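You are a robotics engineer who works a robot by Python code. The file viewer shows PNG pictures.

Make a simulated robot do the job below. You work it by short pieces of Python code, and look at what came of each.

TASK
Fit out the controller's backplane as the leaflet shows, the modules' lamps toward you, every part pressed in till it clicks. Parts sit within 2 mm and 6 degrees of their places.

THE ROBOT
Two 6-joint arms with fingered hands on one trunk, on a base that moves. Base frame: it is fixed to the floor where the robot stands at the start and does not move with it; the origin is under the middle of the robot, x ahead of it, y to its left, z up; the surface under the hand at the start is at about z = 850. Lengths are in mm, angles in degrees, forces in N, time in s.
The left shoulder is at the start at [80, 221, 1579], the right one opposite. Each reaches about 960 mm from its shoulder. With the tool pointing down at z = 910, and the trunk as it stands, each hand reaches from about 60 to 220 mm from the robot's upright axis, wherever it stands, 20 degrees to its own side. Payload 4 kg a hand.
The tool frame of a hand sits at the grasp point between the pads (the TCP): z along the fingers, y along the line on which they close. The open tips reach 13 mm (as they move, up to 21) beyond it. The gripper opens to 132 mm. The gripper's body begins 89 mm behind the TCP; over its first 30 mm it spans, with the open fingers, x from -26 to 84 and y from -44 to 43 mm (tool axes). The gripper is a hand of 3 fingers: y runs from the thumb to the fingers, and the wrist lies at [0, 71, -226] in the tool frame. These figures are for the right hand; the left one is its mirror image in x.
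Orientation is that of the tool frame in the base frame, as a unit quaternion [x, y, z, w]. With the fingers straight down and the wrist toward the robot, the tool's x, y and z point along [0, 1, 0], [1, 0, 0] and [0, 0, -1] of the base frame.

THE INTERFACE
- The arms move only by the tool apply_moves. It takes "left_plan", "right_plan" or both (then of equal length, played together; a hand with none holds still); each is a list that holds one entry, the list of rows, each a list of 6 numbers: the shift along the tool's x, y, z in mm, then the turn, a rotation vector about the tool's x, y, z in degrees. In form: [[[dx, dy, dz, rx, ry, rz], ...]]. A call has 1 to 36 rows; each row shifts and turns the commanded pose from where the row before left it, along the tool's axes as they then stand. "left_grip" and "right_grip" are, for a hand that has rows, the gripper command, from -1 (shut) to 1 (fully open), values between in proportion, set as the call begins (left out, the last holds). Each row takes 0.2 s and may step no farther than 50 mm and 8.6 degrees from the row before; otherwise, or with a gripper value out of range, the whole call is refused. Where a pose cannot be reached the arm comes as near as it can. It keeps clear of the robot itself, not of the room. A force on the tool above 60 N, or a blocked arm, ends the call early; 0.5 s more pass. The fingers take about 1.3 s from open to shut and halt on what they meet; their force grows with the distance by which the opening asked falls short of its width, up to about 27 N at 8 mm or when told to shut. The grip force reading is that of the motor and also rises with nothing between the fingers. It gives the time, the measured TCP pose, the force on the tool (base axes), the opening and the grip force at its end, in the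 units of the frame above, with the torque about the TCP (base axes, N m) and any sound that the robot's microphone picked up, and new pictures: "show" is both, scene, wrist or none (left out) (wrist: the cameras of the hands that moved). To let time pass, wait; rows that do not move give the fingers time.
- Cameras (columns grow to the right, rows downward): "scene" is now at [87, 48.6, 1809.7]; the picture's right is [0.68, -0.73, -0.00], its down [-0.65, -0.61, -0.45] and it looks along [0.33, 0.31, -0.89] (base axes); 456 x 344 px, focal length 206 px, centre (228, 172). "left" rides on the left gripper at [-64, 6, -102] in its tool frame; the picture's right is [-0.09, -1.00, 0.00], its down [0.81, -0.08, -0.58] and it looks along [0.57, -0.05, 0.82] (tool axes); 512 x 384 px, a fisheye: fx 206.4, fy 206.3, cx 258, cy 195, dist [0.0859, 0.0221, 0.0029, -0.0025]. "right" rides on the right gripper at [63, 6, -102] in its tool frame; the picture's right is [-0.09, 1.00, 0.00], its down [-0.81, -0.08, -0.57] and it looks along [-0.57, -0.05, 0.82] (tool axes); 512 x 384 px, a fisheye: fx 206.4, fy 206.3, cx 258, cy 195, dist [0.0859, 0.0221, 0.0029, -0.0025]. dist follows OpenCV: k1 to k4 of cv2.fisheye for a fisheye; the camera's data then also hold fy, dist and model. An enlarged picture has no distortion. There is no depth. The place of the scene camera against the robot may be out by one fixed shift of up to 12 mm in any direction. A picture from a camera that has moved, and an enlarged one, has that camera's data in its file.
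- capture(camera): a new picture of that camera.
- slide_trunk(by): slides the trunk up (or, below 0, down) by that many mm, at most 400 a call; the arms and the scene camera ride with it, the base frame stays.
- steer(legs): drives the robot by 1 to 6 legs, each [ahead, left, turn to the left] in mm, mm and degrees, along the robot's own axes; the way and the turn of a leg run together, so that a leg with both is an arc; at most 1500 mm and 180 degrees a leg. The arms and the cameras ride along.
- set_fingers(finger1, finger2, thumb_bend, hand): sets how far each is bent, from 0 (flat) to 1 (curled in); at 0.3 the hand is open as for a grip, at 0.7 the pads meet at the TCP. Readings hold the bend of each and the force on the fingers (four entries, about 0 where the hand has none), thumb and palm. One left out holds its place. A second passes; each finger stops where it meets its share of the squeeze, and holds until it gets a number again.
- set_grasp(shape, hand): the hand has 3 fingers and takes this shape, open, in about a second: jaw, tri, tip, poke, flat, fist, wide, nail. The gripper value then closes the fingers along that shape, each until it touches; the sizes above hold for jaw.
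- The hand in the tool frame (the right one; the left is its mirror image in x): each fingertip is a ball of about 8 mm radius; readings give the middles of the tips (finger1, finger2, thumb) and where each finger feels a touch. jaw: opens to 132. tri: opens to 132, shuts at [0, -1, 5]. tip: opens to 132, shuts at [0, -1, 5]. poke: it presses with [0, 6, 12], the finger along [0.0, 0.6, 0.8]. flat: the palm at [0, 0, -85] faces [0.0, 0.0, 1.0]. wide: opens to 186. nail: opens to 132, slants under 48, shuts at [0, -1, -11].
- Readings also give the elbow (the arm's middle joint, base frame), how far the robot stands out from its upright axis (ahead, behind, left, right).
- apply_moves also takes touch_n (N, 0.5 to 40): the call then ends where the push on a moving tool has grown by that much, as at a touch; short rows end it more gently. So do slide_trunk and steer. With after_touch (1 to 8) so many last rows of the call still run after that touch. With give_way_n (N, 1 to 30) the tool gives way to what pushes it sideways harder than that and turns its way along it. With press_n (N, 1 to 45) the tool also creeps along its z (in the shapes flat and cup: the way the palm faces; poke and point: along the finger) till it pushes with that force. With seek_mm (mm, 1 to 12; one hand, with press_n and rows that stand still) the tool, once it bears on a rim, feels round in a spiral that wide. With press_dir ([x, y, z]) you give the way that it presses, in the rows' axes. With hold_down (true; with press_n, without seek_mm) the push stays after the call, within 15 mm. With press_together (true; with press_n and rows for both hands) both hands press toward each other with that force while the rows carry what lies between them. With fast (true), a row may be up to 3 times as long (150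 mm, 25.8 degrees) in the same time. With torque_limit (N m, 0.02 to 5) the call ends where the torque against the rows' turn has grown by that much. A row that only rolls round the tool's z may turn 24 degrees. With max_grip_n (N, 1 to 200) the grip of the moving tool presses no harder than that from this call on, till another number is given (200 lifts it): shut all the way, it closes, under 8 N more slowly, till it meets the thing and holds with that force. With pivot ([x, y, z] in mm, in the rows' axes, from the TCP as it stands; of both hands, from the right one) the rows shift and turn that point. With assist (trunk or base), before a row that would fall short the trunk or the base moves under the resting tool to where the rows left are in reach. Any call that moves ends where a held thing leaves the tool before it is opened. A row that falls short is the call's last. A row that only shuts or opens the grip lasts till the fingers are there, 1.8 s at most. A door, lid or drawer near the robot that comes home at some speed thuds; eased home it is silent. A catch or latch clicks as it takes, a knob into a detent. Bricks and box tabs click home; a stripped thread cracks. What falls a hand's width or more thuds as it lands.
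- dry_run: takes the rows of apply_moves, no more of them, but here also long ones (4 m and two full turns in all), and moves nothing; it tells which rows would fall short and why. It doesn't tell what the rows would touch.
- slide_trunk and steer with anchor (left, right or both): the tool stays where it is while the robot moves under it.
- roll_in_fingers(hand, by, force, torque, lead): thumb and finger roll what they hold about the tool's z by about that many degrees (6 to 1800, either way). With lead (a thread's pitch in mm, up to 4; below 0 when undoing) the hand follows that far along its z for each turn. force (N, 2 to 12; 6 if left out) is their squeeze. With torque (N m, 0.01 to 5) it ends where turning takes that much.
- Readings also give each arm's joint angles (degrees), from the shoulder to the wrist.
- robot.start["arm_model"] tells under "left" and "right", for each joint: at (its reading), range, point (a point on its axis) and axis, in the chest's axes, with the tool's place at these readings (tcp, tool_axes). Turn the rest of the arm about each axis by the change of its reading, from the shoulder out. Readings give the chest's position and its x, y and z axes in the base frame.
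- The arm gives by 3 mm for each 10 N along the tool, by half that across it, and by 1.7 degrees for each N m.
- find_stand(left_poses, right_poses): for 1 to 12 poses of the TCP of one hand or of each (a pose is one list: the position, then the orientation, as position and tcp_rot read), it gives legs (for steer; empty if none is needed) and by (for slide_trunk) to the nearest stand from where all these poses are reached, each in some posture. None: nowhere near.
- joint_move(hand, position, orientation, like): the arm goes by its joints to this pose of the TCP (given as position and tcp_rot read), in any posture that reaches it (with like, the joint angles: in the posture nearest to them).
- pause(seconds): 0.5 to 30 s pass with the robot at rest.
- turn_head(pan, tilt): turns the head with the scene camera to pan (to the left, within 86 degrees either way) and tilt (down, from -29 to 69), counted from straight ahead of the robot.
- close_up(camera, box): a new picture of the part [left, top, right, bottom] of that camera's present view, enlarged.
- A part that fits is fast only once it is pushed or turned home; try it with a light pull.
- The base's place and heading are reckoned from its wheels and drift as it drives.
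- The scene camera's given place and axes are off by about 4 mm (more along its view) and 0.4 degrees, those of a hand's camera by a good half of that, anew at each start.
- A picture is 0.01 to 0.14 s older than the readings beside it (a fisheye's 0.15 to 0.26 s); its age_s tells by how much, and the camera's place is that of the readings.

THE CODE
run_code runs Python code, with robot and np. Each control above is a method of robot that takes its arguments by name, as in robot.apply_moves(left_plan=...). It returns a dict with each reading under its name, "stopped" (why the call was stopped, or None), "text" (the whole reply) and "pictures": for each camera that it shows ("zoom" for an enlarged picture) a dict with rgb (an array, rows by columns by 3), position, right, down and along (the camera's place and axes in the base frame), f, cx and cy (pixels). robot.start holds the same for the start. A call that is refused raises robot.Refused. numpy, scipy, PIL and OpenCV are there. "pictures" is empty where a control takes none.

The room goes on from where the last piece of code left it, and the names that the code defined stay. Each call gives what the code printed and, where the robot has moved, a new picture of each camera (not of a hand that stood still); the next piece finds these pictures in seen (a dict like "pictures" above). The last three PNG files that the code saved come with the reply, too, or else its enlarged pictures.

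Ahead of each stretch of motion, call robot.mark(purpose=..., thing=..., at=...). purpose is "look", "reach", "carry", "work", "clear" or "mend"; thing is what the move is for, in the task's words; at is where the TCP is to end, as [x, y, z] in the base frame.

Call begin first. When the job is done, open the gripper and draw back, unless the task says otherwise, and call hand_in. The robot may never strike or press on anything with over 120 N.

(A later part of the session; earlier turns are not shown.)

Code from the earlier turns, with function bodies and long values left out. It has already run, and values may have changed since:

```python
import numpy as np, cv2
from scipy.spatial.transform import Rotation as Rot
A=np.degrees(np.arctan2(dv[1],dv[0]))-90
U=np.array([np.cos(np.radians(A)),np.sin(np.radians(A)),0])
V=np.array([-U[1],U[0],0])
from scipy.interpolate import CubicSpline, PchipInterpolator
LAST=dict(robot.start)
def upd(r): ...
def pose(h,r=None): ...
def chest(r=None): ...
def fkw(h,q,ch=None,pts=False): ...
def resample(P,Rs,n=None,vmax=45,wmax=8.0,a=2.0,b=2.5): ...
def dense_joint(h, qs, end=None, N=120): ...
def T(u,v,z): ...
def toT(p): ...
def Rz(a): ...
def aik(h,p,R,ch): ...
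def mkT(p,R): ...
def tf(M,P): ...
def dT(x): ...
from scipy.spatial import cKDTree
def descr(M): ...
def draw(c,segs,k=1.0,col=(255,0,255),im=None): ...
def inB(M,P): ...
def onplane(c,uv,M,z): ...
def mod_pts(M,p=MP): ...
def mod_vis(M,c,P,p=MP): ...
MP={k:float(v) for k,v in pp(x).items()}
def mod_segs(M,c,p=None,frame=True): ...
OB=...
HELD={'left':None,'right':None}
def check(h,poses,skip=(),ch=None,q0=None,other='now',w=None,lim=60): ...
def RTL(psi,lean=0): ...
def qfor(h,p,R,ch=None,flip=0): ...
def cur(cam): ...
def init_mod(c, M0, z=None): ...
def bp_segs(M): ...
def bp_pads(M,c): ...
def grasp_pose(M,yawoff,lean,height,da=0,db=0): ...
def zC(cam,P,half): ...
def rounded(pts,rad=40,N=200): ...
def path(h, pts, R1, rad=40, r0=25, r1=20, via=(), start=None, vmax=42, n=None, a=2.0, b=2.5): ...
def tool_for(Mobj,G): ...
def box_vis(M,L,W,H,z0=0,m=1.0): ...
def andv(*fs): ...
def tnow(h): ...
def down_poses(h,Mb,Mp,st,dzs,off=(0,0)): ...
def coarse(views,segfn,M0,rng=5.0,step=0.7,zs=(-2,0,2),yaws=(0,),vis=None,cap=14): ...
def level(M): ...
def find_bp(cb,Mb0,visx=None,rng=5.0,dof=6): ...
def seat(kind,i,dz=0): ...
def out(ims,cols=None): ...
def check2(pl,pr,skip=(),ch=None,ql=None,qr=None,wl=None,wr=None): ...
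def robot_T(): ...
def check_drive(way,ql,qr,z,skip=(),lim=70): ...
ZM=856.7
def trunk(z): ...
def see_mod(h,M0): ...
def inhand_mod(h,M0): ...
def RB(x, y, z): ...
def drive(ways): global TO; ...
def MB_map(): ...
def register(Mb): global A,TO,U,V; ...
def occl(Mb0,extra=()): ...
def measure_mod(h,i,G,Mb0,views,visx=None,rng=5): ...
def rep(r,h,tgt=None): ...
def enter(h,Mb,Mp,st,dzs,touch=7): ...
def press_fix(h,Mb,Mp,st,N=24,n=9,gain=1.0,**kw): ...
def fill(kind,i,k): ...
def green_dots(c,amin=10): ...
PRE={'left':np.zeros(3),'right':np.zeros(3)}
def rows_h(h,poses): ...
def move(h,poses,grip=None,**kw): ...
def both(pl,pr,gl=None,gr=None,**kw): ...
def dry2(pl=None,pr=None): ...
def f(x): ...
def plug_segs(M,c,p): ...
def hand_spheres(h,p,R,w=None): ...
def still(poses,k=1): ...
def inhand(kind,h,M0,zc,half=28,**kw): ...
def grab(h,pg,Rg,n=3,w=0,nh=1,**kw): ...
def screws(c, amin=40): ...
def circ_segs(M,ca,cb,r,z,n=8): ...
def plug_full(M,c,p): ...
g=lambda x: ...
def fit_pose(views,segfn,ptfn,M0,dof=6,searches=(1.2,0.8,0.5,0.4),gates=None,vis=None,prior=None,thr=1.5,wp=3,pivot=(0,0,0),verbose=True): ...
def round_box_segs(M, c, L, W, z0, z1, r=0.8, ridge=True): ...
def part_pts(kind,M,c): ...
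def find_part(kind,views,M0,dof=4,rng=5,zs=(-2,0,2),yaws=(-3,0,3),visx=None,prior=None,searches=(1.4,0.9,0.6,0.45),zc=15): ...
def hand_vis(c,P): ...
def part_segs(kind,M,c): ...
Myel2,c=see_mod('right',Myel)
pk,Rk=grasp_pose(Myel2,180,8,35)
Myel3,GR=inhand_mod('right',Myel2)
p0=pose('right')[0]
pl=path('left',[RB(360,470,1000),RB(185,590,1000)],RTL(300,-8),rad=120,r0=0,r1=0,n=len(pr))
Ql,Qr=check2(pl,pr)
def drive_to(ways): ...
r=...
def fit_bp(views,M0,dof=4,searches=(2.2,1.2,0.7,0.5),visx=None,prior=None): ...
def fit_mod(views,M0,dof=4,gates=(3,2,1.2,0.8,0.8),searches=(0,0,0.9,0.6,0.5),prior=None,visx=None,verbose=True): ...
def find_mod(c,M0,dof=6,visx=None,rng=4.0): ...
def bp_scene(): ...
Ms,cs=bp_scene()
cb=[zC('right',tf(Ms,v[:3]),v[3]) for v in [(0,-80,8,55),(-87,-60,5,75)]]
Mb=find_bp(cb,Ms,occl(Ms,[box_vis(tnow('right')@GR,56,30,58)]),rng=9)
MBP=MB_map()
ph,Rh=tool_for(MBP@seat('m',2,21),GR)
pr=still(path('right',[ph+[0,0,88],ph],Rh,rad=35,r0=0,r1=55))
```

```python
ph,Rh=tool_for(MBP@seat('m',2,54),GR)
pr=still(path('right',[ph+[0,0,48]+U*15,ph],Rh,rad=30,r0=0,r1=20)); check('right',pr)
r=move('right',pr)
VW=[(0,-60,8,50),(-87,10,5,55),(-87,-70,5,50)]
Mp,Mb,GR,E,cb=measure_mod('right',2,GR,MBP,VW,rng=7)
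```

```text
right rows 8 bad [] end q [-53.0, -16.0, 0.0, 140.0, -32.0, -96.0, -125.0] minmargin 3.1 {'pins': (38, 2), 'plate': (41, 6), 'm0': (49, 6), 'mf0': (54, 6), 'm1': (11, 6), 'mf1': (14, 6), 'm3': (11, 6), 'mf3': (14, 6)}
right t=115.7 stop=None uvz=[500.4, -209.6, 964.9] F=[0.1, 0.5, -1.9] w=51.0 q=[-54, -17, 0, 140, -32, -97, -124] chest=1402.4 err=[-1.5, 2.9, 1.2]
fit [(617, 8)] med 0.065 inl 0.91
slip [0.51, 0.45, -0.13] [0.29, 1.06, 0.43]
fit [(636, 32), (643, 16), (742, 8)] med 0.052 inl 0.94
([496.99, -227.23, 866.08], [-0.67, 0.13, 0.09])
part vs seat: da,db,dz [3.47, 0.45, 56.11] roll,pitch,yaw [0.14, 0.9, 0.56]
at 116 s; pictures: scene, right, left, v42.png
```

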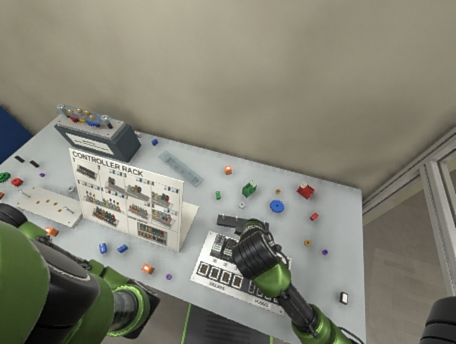

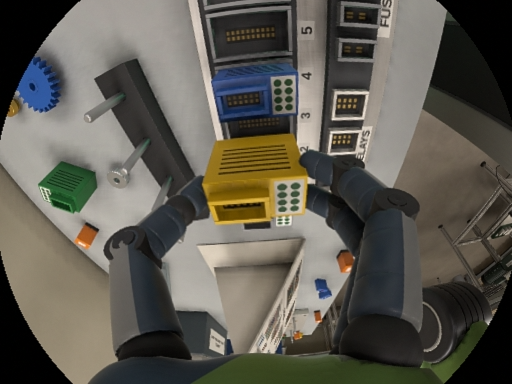

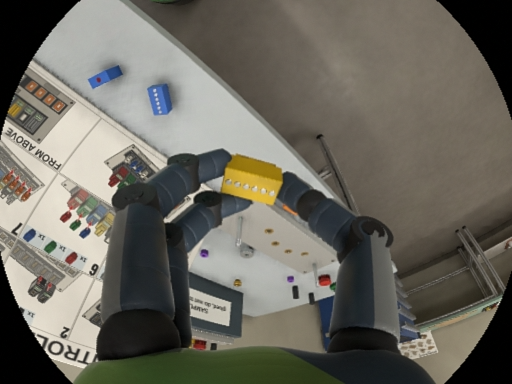

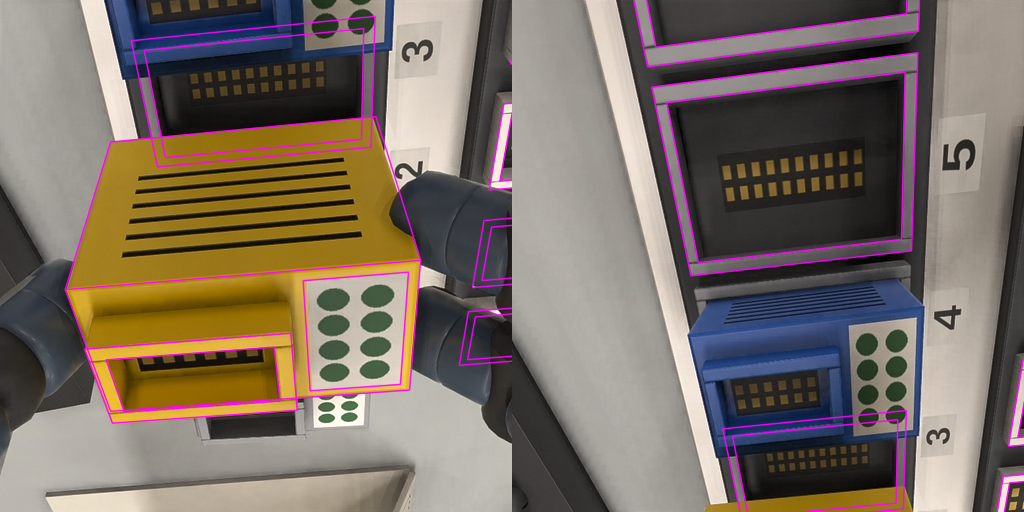

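```python
r=move('right',down_poses('right',Mb,Mp,seat('m',2),[50,36,22,14,13.5,13.5]))
MBP=level(Mb); Mp,Mb,GR,E,cb=measure_mod('right',2,GR,MBP,VW)
if np.hypot(E[0,3],E[1,3])<1.8 and not r['stopped']:
    robot.mark(purpose='work',thing='press the yellow module home in slot 3',at=(pose('right')[0]-[0,0,13]).round().tolist())
    r=press_fix('right',Mb,Mp,seat('m',2),gain=0.85,n=10)
    Mp,Mb,GR,E,cb=measure_mod('right',2,GR,MBP,VW)
```

```text
right t=116.9 stop=None uvz=[495.9, -210.2, 921.2] F=[-0.8, 0.5, -1.2] w=51.0 q=[-56, -20, 0, 135, -34, -90, -118] chest=1402.4 err=[-0.2, -0.2, -1.1]
fit [(513, 8)] med 0.042 inl 0.96
slip [0.41, 0.82, -0.15] [0.7, -0.48, -0.19]
fit [(601, 20), (506, 9), (762, 9)] med 0.069 inl 0.96
([494.72, -227.53, 866.08], [-0.62, 0.08, 0.16])
part vs seat: da,db,dz [0.72, 0.23, 13.4] roll,pitch,yaw [0.53, -0.6, -0.12]
right t=119.1 stop=None uvz=[496.3, -209.1, 907.5] F=[1.6, -1.2, 23.0] w=51.8 q=[-55, -21, 0, 133, -33, -88, -117] chest=1402.0
  >> right_mean force: [-0.71, -2.28, 14.05]
  >> heard: snap
fit [(419, 8)] med 0.036 inl 0.94
slip [-1.14, -0.44, 1.37] [-0.53, 0.1, -0.02]
fit [(567, 20), (478, 7), (800, 13)] med 0.07 inl 0.96
([496.72, -227.37, 867.32], [-0.62, 0.1, 0.11])
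part vs seat: da,db,dz [-0.14, 0.25, 0.17] roll,pitch,yaw [0.26, -0.07, -0.09]
at 119 s; pictures: scene, right, v43.png, v44.png
```

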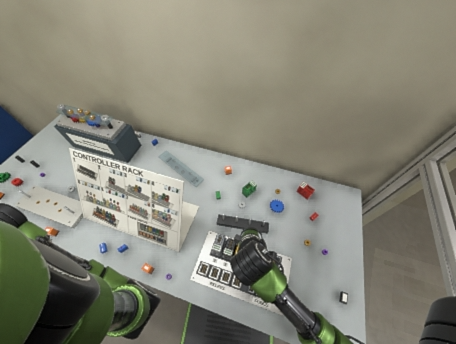

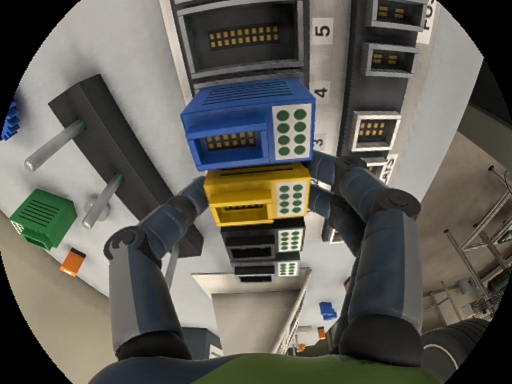

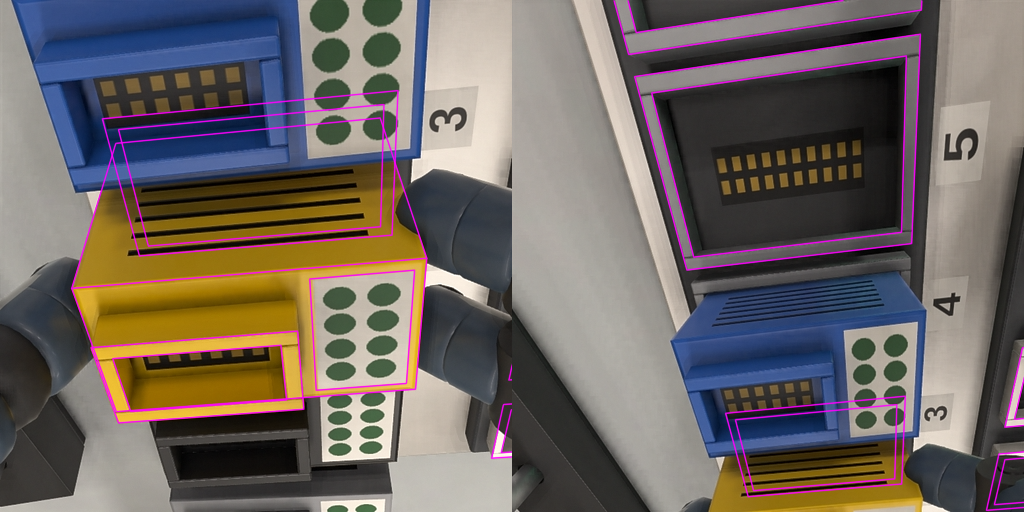

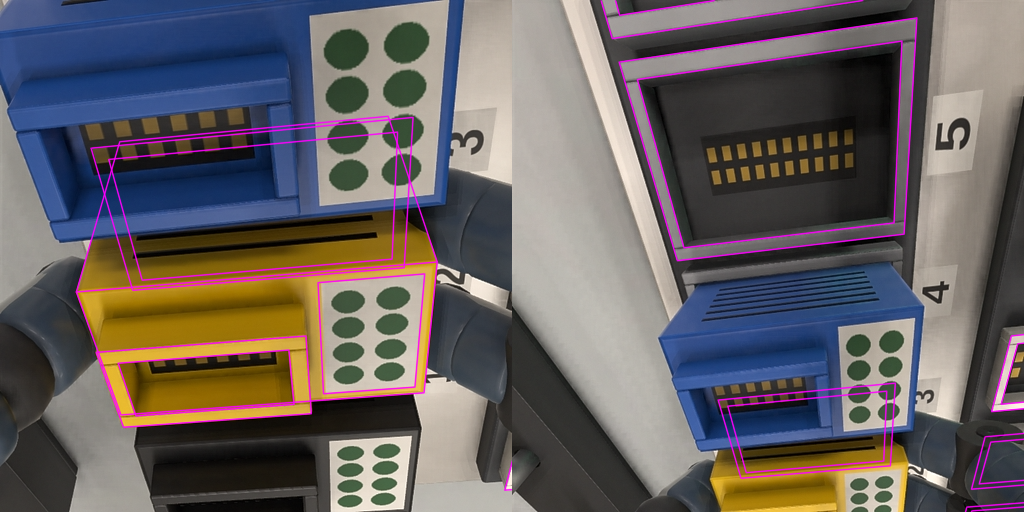

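```python
fill('m',2,'mod'); HELD['right']=None; register(Mb); MBP=MB_map()
cg=zC('right',T(761,-176,885),55); Mgr=find_mod(cg,init_mod(cg,mkT(T(761,-176,ZM),Rz(A+150.1))),dof=4); print(descr(Mgr)); out([draw(cg,mod_segs(Mgr,cg))])
def release_only(h,w,up=8):
    p0,R0=pose(h); F=np.array(LAST[h+'_force'],float); PRE[h]=np.array([0.15*F[0],0.15*F[1],0.46*max(F[2],0)])
    return move(h,[(p0,R0),(p0+[0,0,2.5],R0),(p0+[0,0,up],R0)],grip=w)
robot.mark(purpose='clear',thing='yellow module',at=(pose('right')[0]+[0,0,180]).round().tolist())
r=release_only('right',78)
r=trunk(1572)
Mgr[2,3]=ZM
for lean in (-20,-16):
    pk,Rk=grasp_pose(Mgr,180,lean,35)
    print(lean,[qfor('right',pk+[0,0,dz],Rk).round().tolist() for dz in (0,38,90)],round(aik('right',pk,Rk,chest())[1]))
print(LAST['right_joint angles'],toT(pose('right')[0]),toT(pose('left')[0]))
```

```text
registered: map was off by [-4.3  3.1] -0.12 robot [ 213.7 -252.2   10.1]
code28:18: RuntimeWarning: Degrees of freedom <= 0 for slice
  m=Q.mean(0); w,v=np.linalg.eigh(np.cov(Q[:,:2].T)); a=v[:,0]*np.sign(v[0,0]); yaw=np.degrees(np.arctan2(a[1],a[0]))
numpy/lib/_function_base_impl.py:2914: RuntimeWarning: divide by zero encountered in divide
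  c *= np.true_divide(1, fact)
numpy/lib/_function_base_impl.py:2914: RuntimeWarning: invalid value encountered in multiply
  c *= np.true_divide(1, fact)
dots 1 yaw nan
Traceback (most recent call last):
  File "code90", line 3, in <module>
    cg=zC('right',T(761,-176,885),55); Mgr=find_mod(cg,init_mod(cg,mkT(T(761,-176,ZM),Rz(A+150.1))),dof=4); print(descr(Mgr)); out([draw(cg,mod_segs(Mgr,cg))])
                                           ~~~~~~~~^^^^^^^^^^^^^^^^^^^^^^^^^^^^^^^^^^^^^^^^^^^^^^^^^^^^^^^
  File "code87", line 12, in find_mod
    Q=onplane(c,d,M0,MP['H'])[:,:2]; Dm=inB(M0,mod_pts(M0)[0][0])[:,:2]; best=(-1,None); tr=cKDTree(Q)
                                                                                            ~~~~~~~^^^
ValueError: data must be finite, check for nan or inf values
at 119 s; pictures: 407_zoom.png
```

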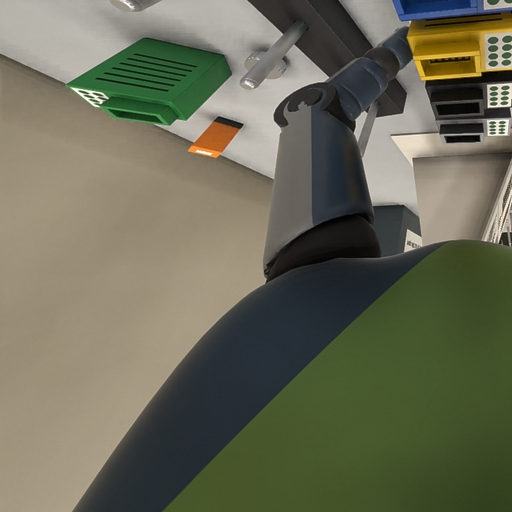

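```python
Mgr=mkT(T(761.3,-173.5,ZM),Rz(A+150.0))
def release_only(h,w,up=8):
    p0,R0=pose(h); F=np.array(LAST[h+'_force'],float); PRE[h]=np.array([0.15*F[0],0.15*F[1],0.46*max(F[2],0)])
    return move(h,[(p0,R0),(p0+[0,0,2.5],R0),(p0+[0,0,up],R0)],grip=w)
robot.mark(purpose='clear',thing='yellow module',at=(pose('right')[0]+[0,0,180]).round().tolist())
r=release_only('right',78)
if not r['stopped']: r=trunk(1572)
for lean in (-20,-16):
    pk,Rk=grasp_pose(Mgr,180,lean,35)
    print(lean,[qfor('right',pk+[0,0,dz],Rk).round().tolist() for dz in (0,38,90)],round(aik('right',pk,Rk,chest())[1]))
print(LAST['right_joint angles'],toT(pose('right')[0]),toT(pose('left')[0]))
```

```text
right t=121.0 stop=None uvz=[500.3, -214.1, 916.2] F=[0.6, -0.3, -0.1] w=77.9 q=[-55, -20, 0, 134, -33, -90, -118] chest=1401.4 err=[-0.2, -1.9, 0.7]
trunk [302.7, -64.8, 1571.7] None 123.8
-20 [[-11.0, 21.0, 0.0, 53.0, 42.0, -90.0, 38.0], [-11.0, 19.0, 0.0, 64.0, 42.0, -96.0, 43.0], [-11.0, 17.0, 0.0, 75.0, 43.0, -103.0, 50.0]] 675
-16 [[-12.0, 23.0, 0.0, 51.0, 40.0, -91.0, 41.0], [-12.0, 21.0, 0.0, 61.0, 40.0, -97.0, 46.0], [-12.0, 19.0, 0.0, 73.0, 41.0, -104.0, 53.0]] 680
[-55.3, -20.1, 0.0, 134.0, -33.2, -89.7, -118.4] [ 501.7 -213.3 1086. ] [ 296.2  359.9 1169.7]
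at 124 s; pictures: scene, right, left
```

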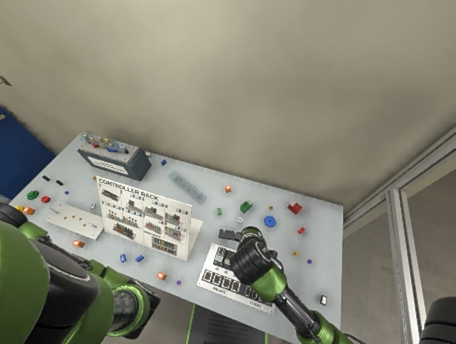

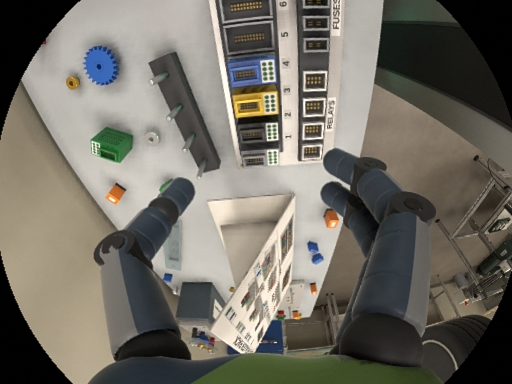

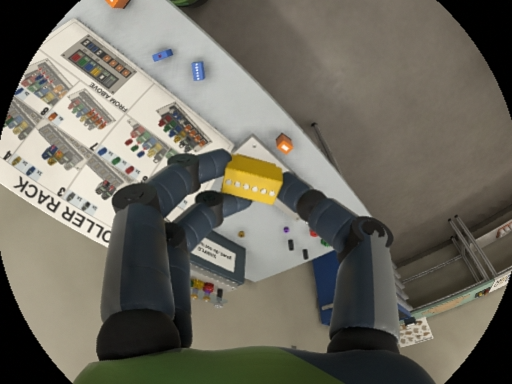

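```python
def jpath(h,wps,flip=0,vmax=42,n=None,a=2.0,b=2.5):
    # wps: poses (p,R) or joint vectors; the last must be a pose
    qs=[qfor(h,*w,flip=flip) if len(w)==2 else np.array(w,float) for w in wps]
    P,Rs,Q=dense_joint(h,qs,end=wps[-1],N=200); return resample(P,Rs,vmax=vmax,n=n,a=a,b=b)
def show_path(pl): print(np.round(toT(np.array([p for p,R in pl]))).astype(int).tolist())
pk,Rk=grasp_pose(Mgr,180,-18,35); ph=pk+[0,0,38]
pr=still(jpath('right',[(pk+[0,0,105]-U*10,Rk),(ph,Rk)])); check('right',pr); show_path(pr); dry2(pr=pr)
```

```text
right rows 33 bad [] end q [-12.0, 20.0, 0.0, 63.0, 41.0, -96.0, 45.0] minmargin 9.5 {'green': (11, 31)}
[[501, -208, 1087], [499, -196, 1089], [499, -182, 1092], [500, -170, 1097], [502, -157, 1102], [506, -146, 1109], [512, -135, 1115], [518, -126, 1122], [526, -118, 1128], [536, -111, 1135], [546, -105, 1141], [557, -101, 1146], [569, -98, 1150], [582, -96, 1154], [595, -96, 1156], [608, -97, 1157], [622, -99, 1156], [635, -102, 1155], [648, -106, 1151], [660, -111, 1146], [673, -116, 1140], [684, -122, 1132], [696, -129, 1123], [706, -136, 1111], [717, -143, 1098], [727, -150, 1083], [736, -157, 1064], [745, -165, 1041], [751, -173, 1010], [757, -174, 970], [760, -174, 944], [761, -175, 934], [761, -175, 934]]
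['every row is in reach']
at 124 s; pictures: scene
```

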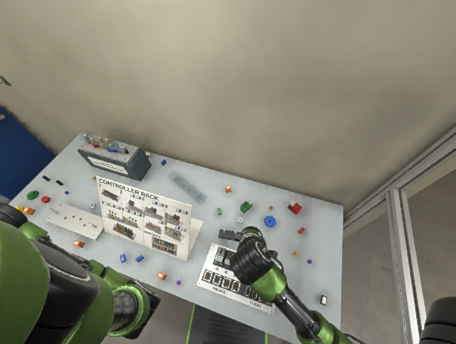

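```python
def hpath(h,pts,R1,rad=50,flip=0,r0=0,r1=40,start=None,q0=None,qvia=(),vmax=42,n=None,q1=None):
    # positions on straight legs, orientation taken from a joint-space blend (for large turns)
    p0,R0=start or pose(h); P,ss=rounded([p0]+list(pts),rad,N=240)
    i0=np.searchsorted(ss,r0); i1=min(len(ss)-1,np.searchsorted(ss,ss[-1]-r1))
    qa=min(aik(h,P[i0],R0,chest())[0],key=lambda a:np.abs(a-np.array(LAST[h+'_joint angles'] if q0 is None else q0)).sum()); qb=qfor(h,P[i1],R1,flip=flip) if q1 is None else q1
    qs=np.array([qa]+[np.array(v,float) for v in qvia]+[qb]); t=np.linspace(0,1,len(qs)); k=np.clip((np.arange(len(ss))-i0)/(i1-i0),0,1)
    Q=PchipInterpolator(t,qs)(k); F=[fkw(h,q)[1] for q in Q]
    e0=Rot.from_matrix(R0@F[0].T).as_rotvec(); e1=Rot.from_matrix(R1@F[-1].T).as_rotvec()
    return resample(P,[Rot.from_rotvec(e0*(1-kk)+e1*kk).as_matrix()@R for kk,R in zip(k,F)],vmax=vmax,n=n,wmax=8.3)
pr=still(hpath('right',[pk+[0,0,120]-U*10,ph],Rk,rad=60,r1=45)); check('right',pr); show_path(pr[::3]); dry2(pr=pr)
```

```text
right rows 31 bad [] end q [-12.0, 20.0, 0.0, 63.0, 41.0, -96.0, 45.0] minmargin 7.0 {'green': (11, 29)}
[[506, -213, 1085], [536, -208, 1076], [567, -203, 1068], [597, -198, 1059], [627, -194, 1051], [657, -189, 1042], [687, -185, 1034], [716, -180, 1023], [740, -177, 1003], [756, -175, 969], [761, -175, 934]]
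['every row is in reach']
at 124 s; pictures: scene
```

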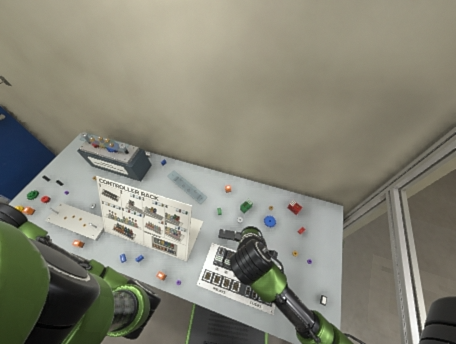

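```python
robot.mark(purpose='reach',thing='green module',at=pk.round().tolist())
r=move('right',pr,grip=80)
Mgr2,c=see_mod('right',Mgr)
pk,Rk=grasp_pose(Mgr2,180,-18,35); print(inB(tnow('right'),pk))
```

```text
right t=130.3 stop=None uvz=[759.2, -174.9, 934.7] F=[0.0, -0.2, 0.4] w=80.3 q=[-12, 18, 0, 65, 41, -97, 45] chest=1572.8 err=[-1.7, -0.1, 0.7]
fit [(723, 20)] med 0.036 inl 0.95
([758.71, -172.53, 856.41], [150.03, 0.0, 0.0])
[-12.5   0.1  37. ]
at 130 s; pictures: scene, right, v45.png
```

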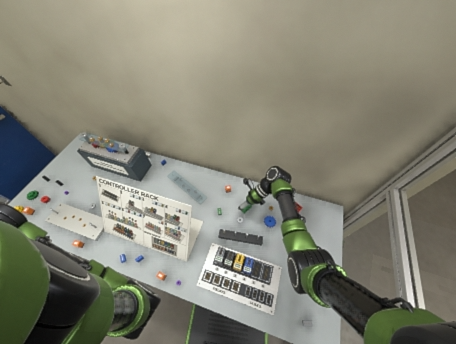

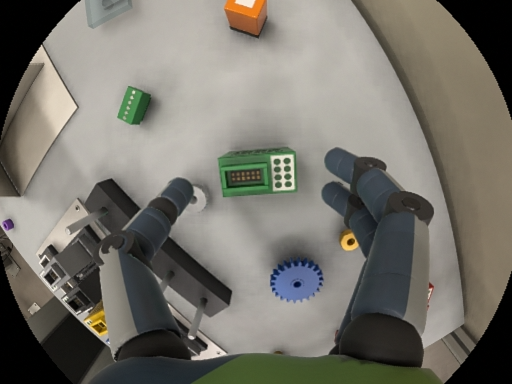

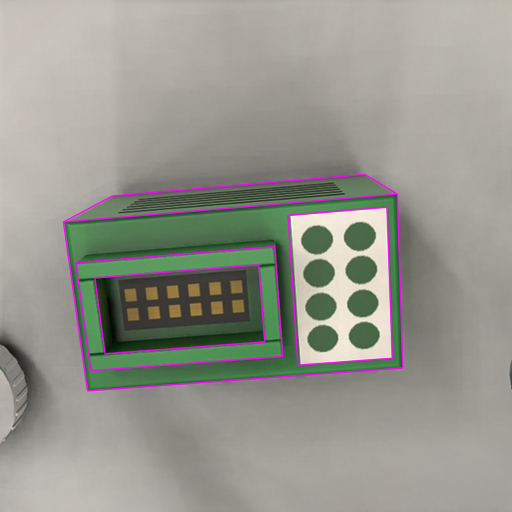

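```python
ZGP=[zC('right',T(697,-58,868),30)]; ZRA=[zC('right',T(830,-58,872),34)]
r=grab('right',pk,Rk)
Mgr3,GR=inhand_mod('right',Mgr2); OB.pop('green')
ZGP.append(zC('right',T(697,-58,868),30)); ZRA.append(zC('right',T(830,-58,872),34))
p0=pose('right')[0]; ph,Rh=tool_for(MBP@seat('m',4,54),GR)
pr=still(hpath('right',[p0+[0,0,140]-U*15,ph+[0,0,65]+U*10,ph],Rh,rad=[70,35],r0=50,r1=25)); check('right',pr); show_path(pr[::3]); dry2(pr=pr)
```

```text
right t=131.5 stop=None uvz=[759.5, -174.8, 897.0] F=[0.1, -1.3, -0.9] w=80.3 q=[-12, 20, 0, 56, 41, -91, 41] chest=1572.8 err=[0.6, 0.4, 1.3]
right t=134.1 stop=None uvz=[759.5, -174.9, 897.9] F=[-0.4, 0.2, 0.0] w=50.8 q=[-12, 20, 0, 56, 41, -91, 41] chest=1572.8
  >> right_mean force: [0.12, 0.02, 0.09]
  tips [[12.2, 31.5, 5.9], [-12.3, 32.3, 4.6], [0.4, -34.4, 3.2]] ff [12.8, 12.9, 0.0, 0.0, 25.6, 0.1] tq [-0.01, 0.02, -0.02]
  touch [[10.7, 26.9, 4.9], [-12.2, 27.4, 4.8], [-0.2, -28.5, 2.8]]
fit [(722, 20)] med 0.033 inl 0.96
([758.64, -174.82, 858.63], [150.56, -0.16, -0.55]) grip point in tool [-1.3 -0.7  4.1]
right rows 32 bad [] end q [-56.0, -19.0, 0.0, 111.0, -43.0, -89.0, -119.0] minmargin 1.0 {'pins': (45, 19), 'plate': (41, 30), 'table': (19, 0), 'm3': (11, 30), 'mf3': (14, 30), 'm2': (49, 30), 'mf2': (54, 30)}
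[[758, -175, 914], [751, -175, 976], [735, -181, 1009], [705, -195, 1028], [671, -211, 1034], [637, -228, 1034], [603, -244, 1033], [569, -261, 1031], [534, -278, 1029], [508, -289, 1005], [500, -291, 964]]
['every row is in reach']
at 134 s; pictures: scene, right, v46.png
```

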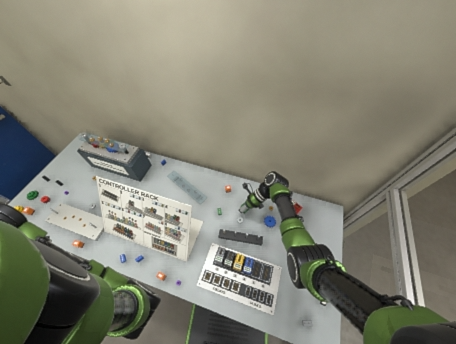

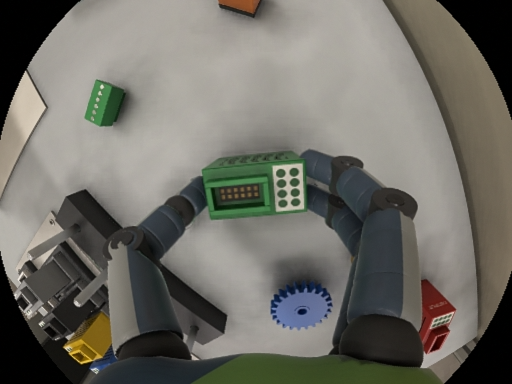

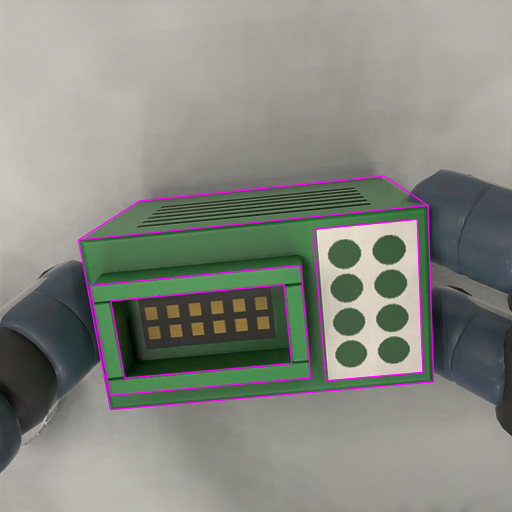

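```python
ph,Rh=tool_for(MBP@seat('m',4,22)@dT([0,-4,0,0,0,0]),GR)
qa=qfor('right',p0+[0,0,50],pose('right')[1]); qb=qfor('right',ph+[0,0,55],Rh); qm=(qa+qb)/2; qm[5]+=7
pr=still(hpath('right',[p0+[0,0,135]-U*15,ph+[0,0,95]+U*8-V*8,ph],Rh,rad=[70,45],r0=50,r1=55,qvia=[qm])); check('right',pr); dry2(pr=pr)
robot.mark(purpose='carry',thing='green module to slot 5',at=(ph-[0,0,22]).round().tolist())
r=move('right',pr)
VW=[(0,-95,8,42),(-87,-80,5,55),(-87,20,5,50)]
Mp,Mb,GR,E,cb=measure_mod('right',4,GR,MBP,VW,rng=8)
```

```text
right rows 33 bad [] end q [-56.0, -19.0, 0.0, 106.0, -43.0, -85.0, -116.0] minmargin 8.1 {'pins': (43, 19), 'plate': (9, 31), 'table': (20, 0), 'm3': (11, 31), 'mf3': (18, 31), 'm2': (49, 31), 'mf2': (58, 31)}
['every row is in reach']
right t=141.2 stop=None uvz=[500.0, -296.0, 931.0] F=[0.0, -0.4, -0.7] w=50.5 q=[-56, -20, 0, 106, -43, -85, -115] chest=1573.1 err=[0.2, -1.5, -1.0]
fit [(725, 20)] med 0.035 inl 0.94
slip [0.13, -0.14, -0.3] [-0.12, -0.27, -0.14]
fit [(455, 20), (504, 0), (41, 1)] med 0.047 inl 0.99
([501.09, -227.95, 868.7], [-0.5, 0.08, 0.14])
part vs seat: da,db,dz [1.49, -6.96, 21.15] roll,pitch,yaw [-0.02, -0.54, -0.14]
at 141 s; pictures: scene, right, v47.png
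```

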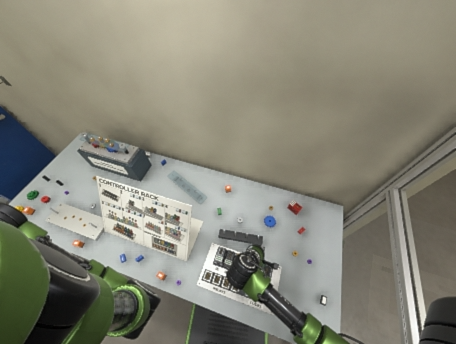

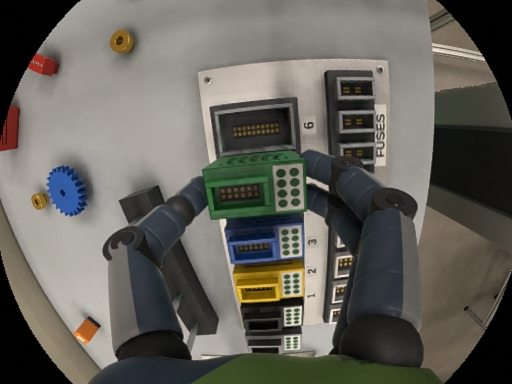

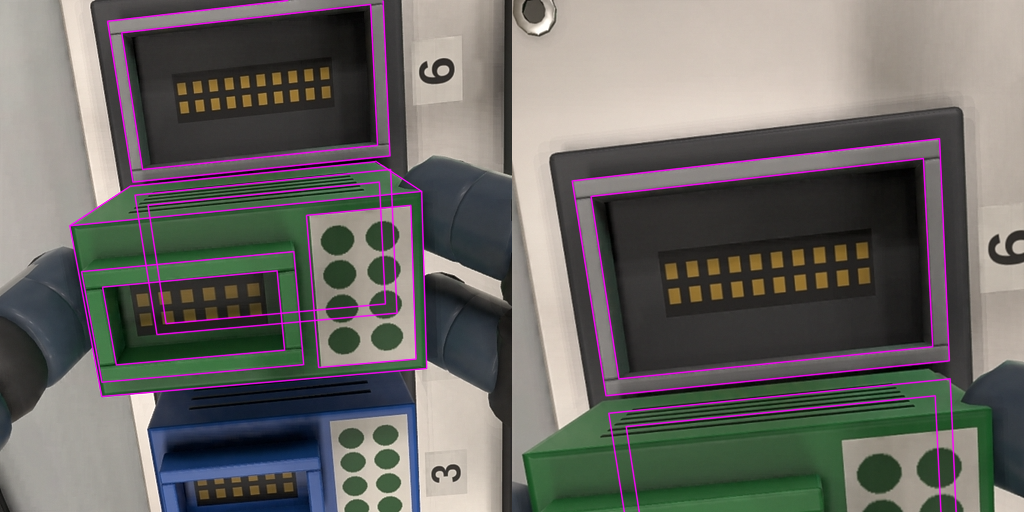

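```python
r=move('right',down_poses('right',Mb,Mp,seat('m',4),[18,13.5,13.5]))
MBP=level(Mb); Mp,Mb,GR,E,cb=measure_mod('right',4,GR,MBP,VW)
if np.hypot(E[0,3],E[1,3])<1.8 and not r['stopped']:
    robot.mark(purpose='work',thing='press the green module home in slot 5',at=(pose('right')[0]-[0,0,13]).round().tolist())
    r=press_fix('right',Mb,Mp,seat('m',4),gain=0.85,n=10)
    Mp,Mb,GR,E,cb=measure_mod('right',4,GR,MBP,VW)
```

```text
right t=142.6 stop=None uvz=[498.7, -289.4, 921.5] F=[-0.5, 0.2, -0.6] w=50.5 q=[-57, -19, 0, 104, -42, -85, -114] chest=1573.1 err=[-0.1, -0.4, -1.9]
fit [(718, 20)] med 0.036 inl 0.95
slip [0.1, 0.03, 0.07] [0.06, -0.05, -0.07]
fit [(697, 20), (541, 0), (32, 0)] med 0.045 inl 0.99
([500.58, -229.7, 868.13], [-0.56, 0.08, 0.04])
part vs seat: da,db,dz [0.24, 0.25, 13.2] roll,pitch,yaw [-0.08, -0.07, -0.24]
right t=144.9 stop=None uvz=[499.3, -289.2, 908.3] F=[2.5, -4.4, 24.0] w=50.5 q=[-57, -18, 0, 101, -43, -83, -113] chest=1572.3
  >> right_mean force: [-0.23, -1.94, 14.49]
  >> heard: snap
fit [(741, 20)] med 0.029 inl 0.93
slip [-0.23, -0.12, 1.25] [-0.2, 0.03, -0.1]
fit [(610, 20), (516, 0), (0, 0)] med 0.046 inl 0.98
([499.8, -228.61, 867.51], [-0.51, 0.14, 0.06])
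part vs seat: da,db,dz [0.06, 0.13, 0.19] roll,pitch,yaw [-0.52, -0.17, 0.16]
at 145 s; pictures: scene, right, v48.png, v49.png
```

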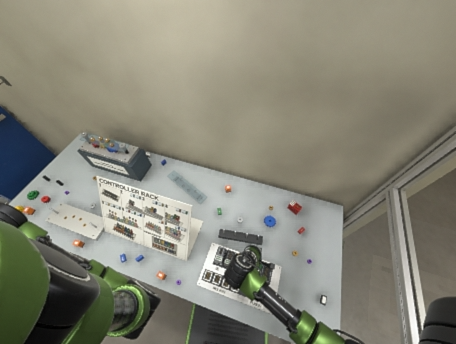

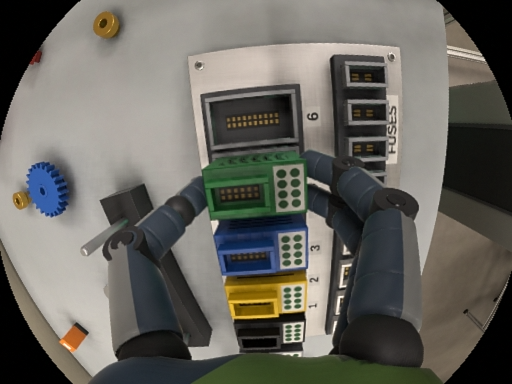

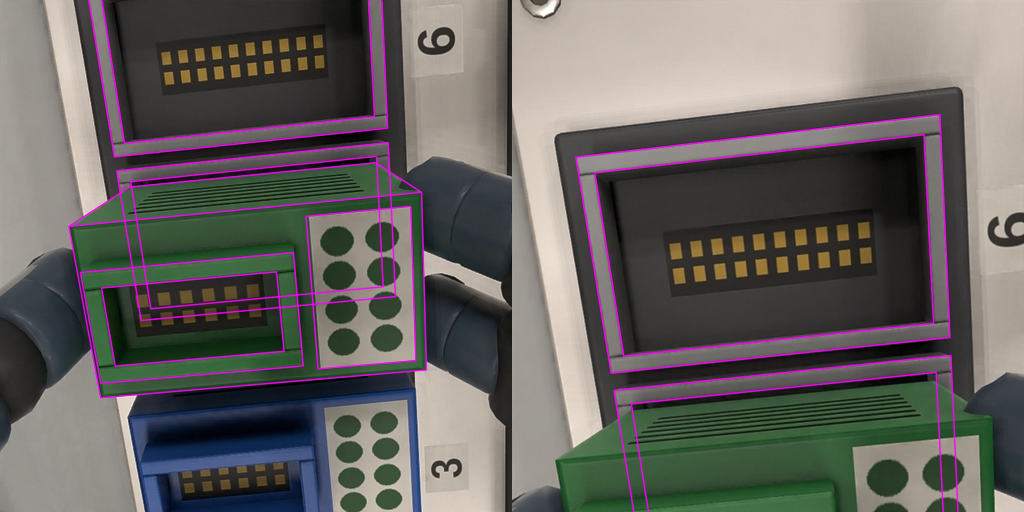

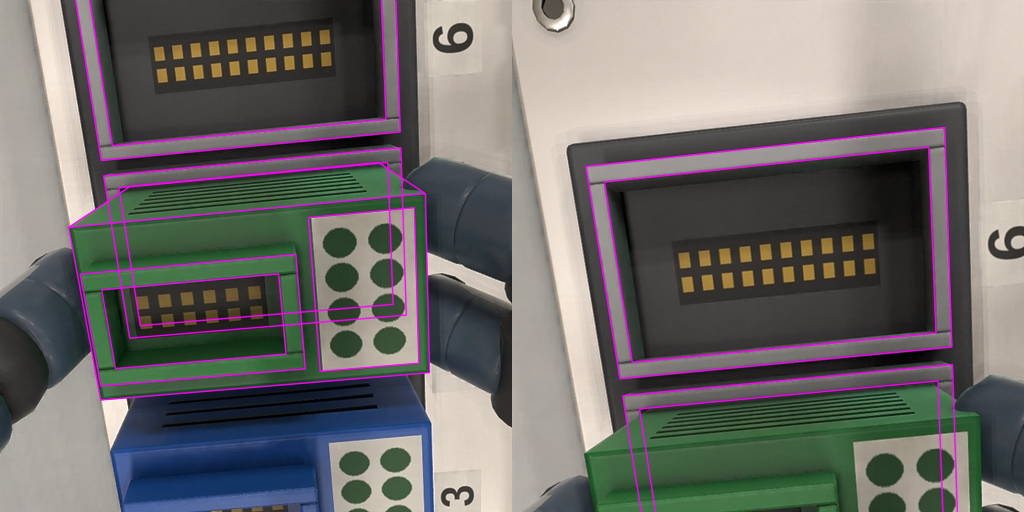

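```python
fill('m',4,'mod'); HELD['right']=None; register(Mb); MBP=MB_map()
Ms,cs=bp_scene(); SOFF=MBP@np.linalg.inv(Ms)
c=zC('scene',tf(np.linalg.inv(SOFF),T(838,-398,885)),55); M0=np.linalg.inv(SOFF)@mkT(T(838,-398,ZM),Rz(A+240))
M1=coarse([c],mod_segs,M0,rng=16,step=1,zs=(0,),yaws=(-6,-3,0,3,6),vis=lambda c_,P:mod_vis(M0,c_,P))
Mr=SOFF@fit_mod([c],M1,dof=4,gates=(1.5,1,1),searches=(1.5,1,0.7),prior=(0,0,5,0,0,0)); print(descr(Mr)); out([draw(c,mod_segs(np.linalg.inv(SOFF)@Mr,c))])
for lean in (10,15,20):
    pk,Rk=grasp_pose(Mr,180,lean,35); Rp=RTL(179.5,lean); pp_=T(501,-330.5,906)-Rp@[0,0,4.5]
    print(lean,[qfor('right',pk+[0,0,dz],Rk).round().tolist() for dz in (0,38,100)],round(aik('right',pk,Rk,chest())[1]),[qfor('right',pp_+[0,0,dz],Rp).round().tolist() for dz in (0,80)])
```

```text
registered: map was off by [-1.2  1.9] -0.01 robot [ 214.9 -254.2   10.1]
fit [(311, 29), (295, 14)] med 0.173 inl 0.64
([494.92, -232.85, 867.8], [-0.42, 0.0, 0.0])
fit [(409, 20)] med 0.122 inl 0.86
([823.21, -400.4, 862.09], [-118.13, 0.0, 0.0])
10 [[-6.0, 25.0, 0.0, 50.0, -34.0, -98.0, -40.0], [-6.0, 22.0, 0.0, 61.0, -35.0, -105.0, -45.0], [-6.0, 21.0, 0.0, 73.0, -37.0, -114.0, -52.0]] 682 [[-31.0, -36.0, 0.0, 113.0, -28.0, -44.0, -120.0], [-31.0, -39.0, 0.0, 128.0, -24.0, -54.0, -127.0]]
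15 [[-7.0, 22.0, 0.0, 53.0, -37.0, -97.0, -37.0], [-7.0, 20.0, 0.0, 64.0, -37.0, -104.0, -42.0], [-7.0, 18.0, 0.0, 76.0, -40.0, -112.0, -49.0]] 675 [[-24.0, -38.0, 0.0, 113.0, -20.0, -36.0, -128.0], [-24.0, -41.0, 0.0, 128.0, -16.0, -47.0, -133.0]]
20 [[-9.0, 20.0, 0.0, 56.0, -39.0, -96.0, -33.0], [-9.0, 18.0, 0.0, 66.0, -40.0, -102.0, -38.0], [-9.0, 16.0, 0.0, 78.0, -42.0, -110.0, -45.0]] 669 [[-16.0, -39.0, 0.0, 112.0, -6.0, -30.0, -142.0], [-16.0, -42.0, 0.0, 127.0, -5.0, -41.0, -144.0]]
at 145 s; pictures: v50.png
```

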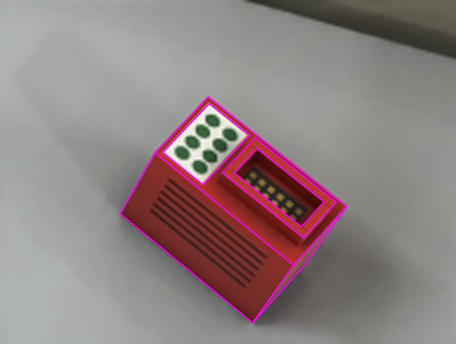

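```python
Mr=mkT(T(826,-400,ZM),Rz(A+241.9)); OB['red']=(826,-400,241.9,56,30,915)
pk,Rk=grasp_pose(Mr,180,12,35); ph=pk+[0,0,38]
def release_h(h,pts,R1,**kw):
    p0,R0=pose(h); F=np.array(LAST[h+'_force'],float); s=(p0+[0,0,2.5],R0)
    ps=[(p0,R0),s]+hpath(h,pts,R1,start=s,**kw); PRE[h]=np.array([0.15*F[0],0.15*F[1],0.46*max(F[2],0)]); return ps
p0=pose('right')[0]
pr=still(release_h('right',[p0+[0,0,95],pk+[0,0,95]-U*25,ph],Rk,rad=[45,40],r0=45,r1=30)); check('right',pr,w=80); dry2(pr=pr)
```

```text
right rows 22 bad [] end q [-6.0, 22.0, 0.0, 60.0, -36.0, -103.0, -43.0] minmargin 5.8 {'pins': (28, 0), 'plate': (10, 0), 'red': (14, 20), 'table': (39, 0), 'm3': (16, 0), 'mf3': (30, 0), 'm2': (44, 0), 'mf2': (56, 0), 'm4': (10, 0), 'mf4': (13, 0)}
['every row is in reach']
at 145 s; pictures: scene
```

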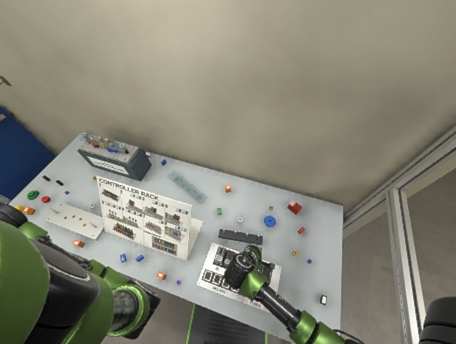

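```python
robot.mark(purpose='reach',thing='red module',at=pk.round().tolist())
r=move('right',pr,grip=80)
Mr2,c=see_mod('right',Mr)
pk,Rk=grasp_pose(Mr2,180,12,35); print(inB(tnow('right'),pk))
```

```text
right t=149.4 stop=None uvz=[823.6, -401.3, 934.9] F=[0.3, -0.8, 0.1] w=78.5 q=[-6, 20, 0, 63, -36, -104, -44] chest=1573.3 err=[-1.7, -2.0, 0.8]
fit [(580, 14)] med 0.097 inl 0.88
([826.62, -402.4, 851.59], [-117.97, 0.0, 0.0])
[ 6.9  1.  43.7]
at 149 s; pictures: scene, right, v51.png
```

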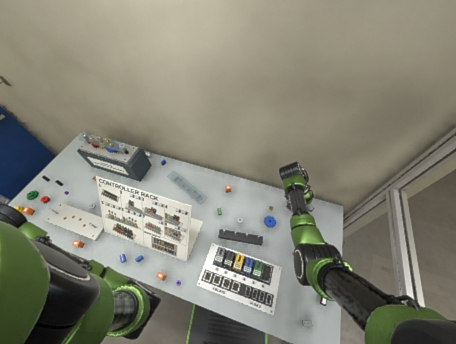

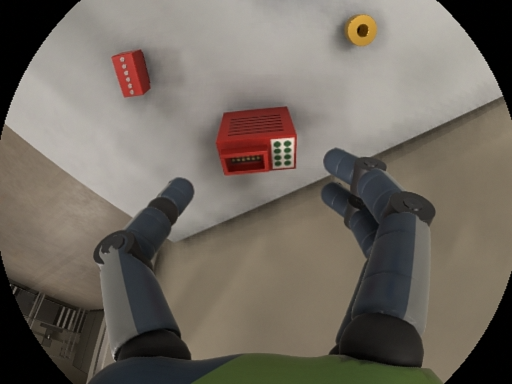

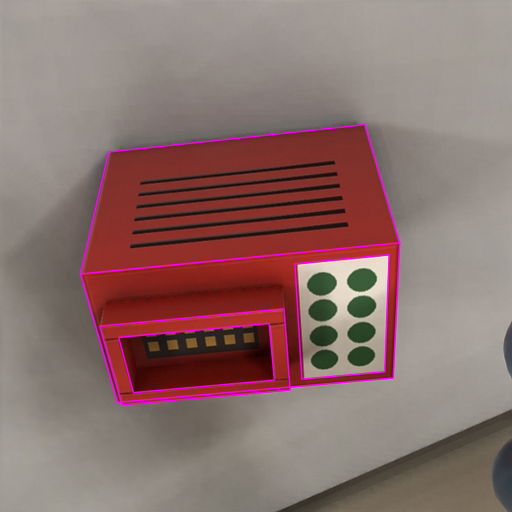

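```python
M6=fit_mod([c],Mr2,dof=6,gates=(1,.8,.6),searches=(.8,.6,.45),visx=hand_vis); print(descr(M6))
d=Mr2[:3,3]+[0,0,35]-c['position']; M0=Mr2.copy(); M0[:3,3]+=d*(ZM-Mr2[2,3])/d[2]
M4=fit_mod([c],M0,dof=4,gates=(1.2,1,.8,.6),searches=(0.9,.8,.6,.45),visx=hand_vis); print(descr(M4))
Dd=green_dots(c)[0]; print(onplane(c,Dd,Mr2,MP['H']+0.2)[:,:2].round(2).tolist())
print(toT(tnow('right')[:3,3]),toT(pose('right')[0]))
c2=zC('right',tf(Mr2,[0,0,32]),33); out([draw(c2,mod_segs(Mr2,c2),1.5),draw(c2,mod_segs(M4,c2),1.5)])
```

```text
fit [(580, 14)] med 0.06 inl 0.88
([826.84, -402.06, 851.32], [-117.76, 0.48, -0.28])
fit [(580, 14)] med 0.098 inl 0.88
([826.63, -402.4, 851.59], [-117.97, 0.0, 0.0])
[[-21.53, -8.43], [-14.36, -8.39], [-21.54, -2.73], [-14.3, -2.75], [-21.53, 3.06], [-21.56, 8.7], [-14.33, 3.09], [-14.39, 8.63]]
[ 823.7 -401.6  935.2] [ 823.6 -401.3  934.9]
at 149 s; pictures: v52.png
```

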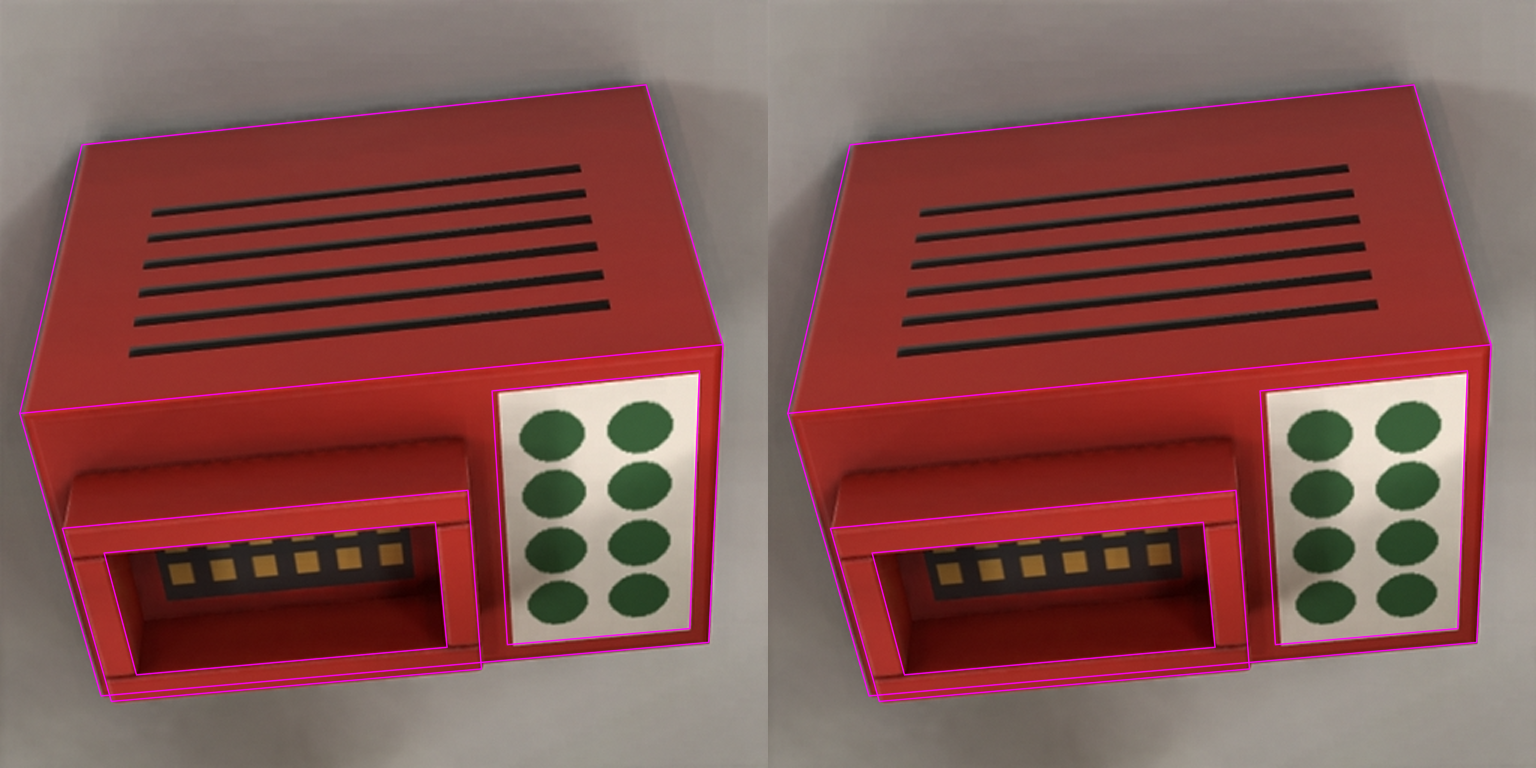

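```python
r=upd(robot.pause(seconds=0.5)); rep(r,'right')
Mr3,c=see_mod('right',Mr2)
```

```text
right t=149.9 stop=None uvz=[823.6, -401.3, 934.9] F=[0.4, -0.2, -0.5] w=78.5 q=[-6, 20, 0, 63, -36, -104, -44] chest=1573.3
  >> right_mean force: [-0.39, 0.32, 0.07]
fit [(617, 14)] med 0.103 inl 0.93
([825.85, -401.87, 856.58], [-117.96, 0.0, 0.0])
at 150 s; pictures: scene, v53.png
```

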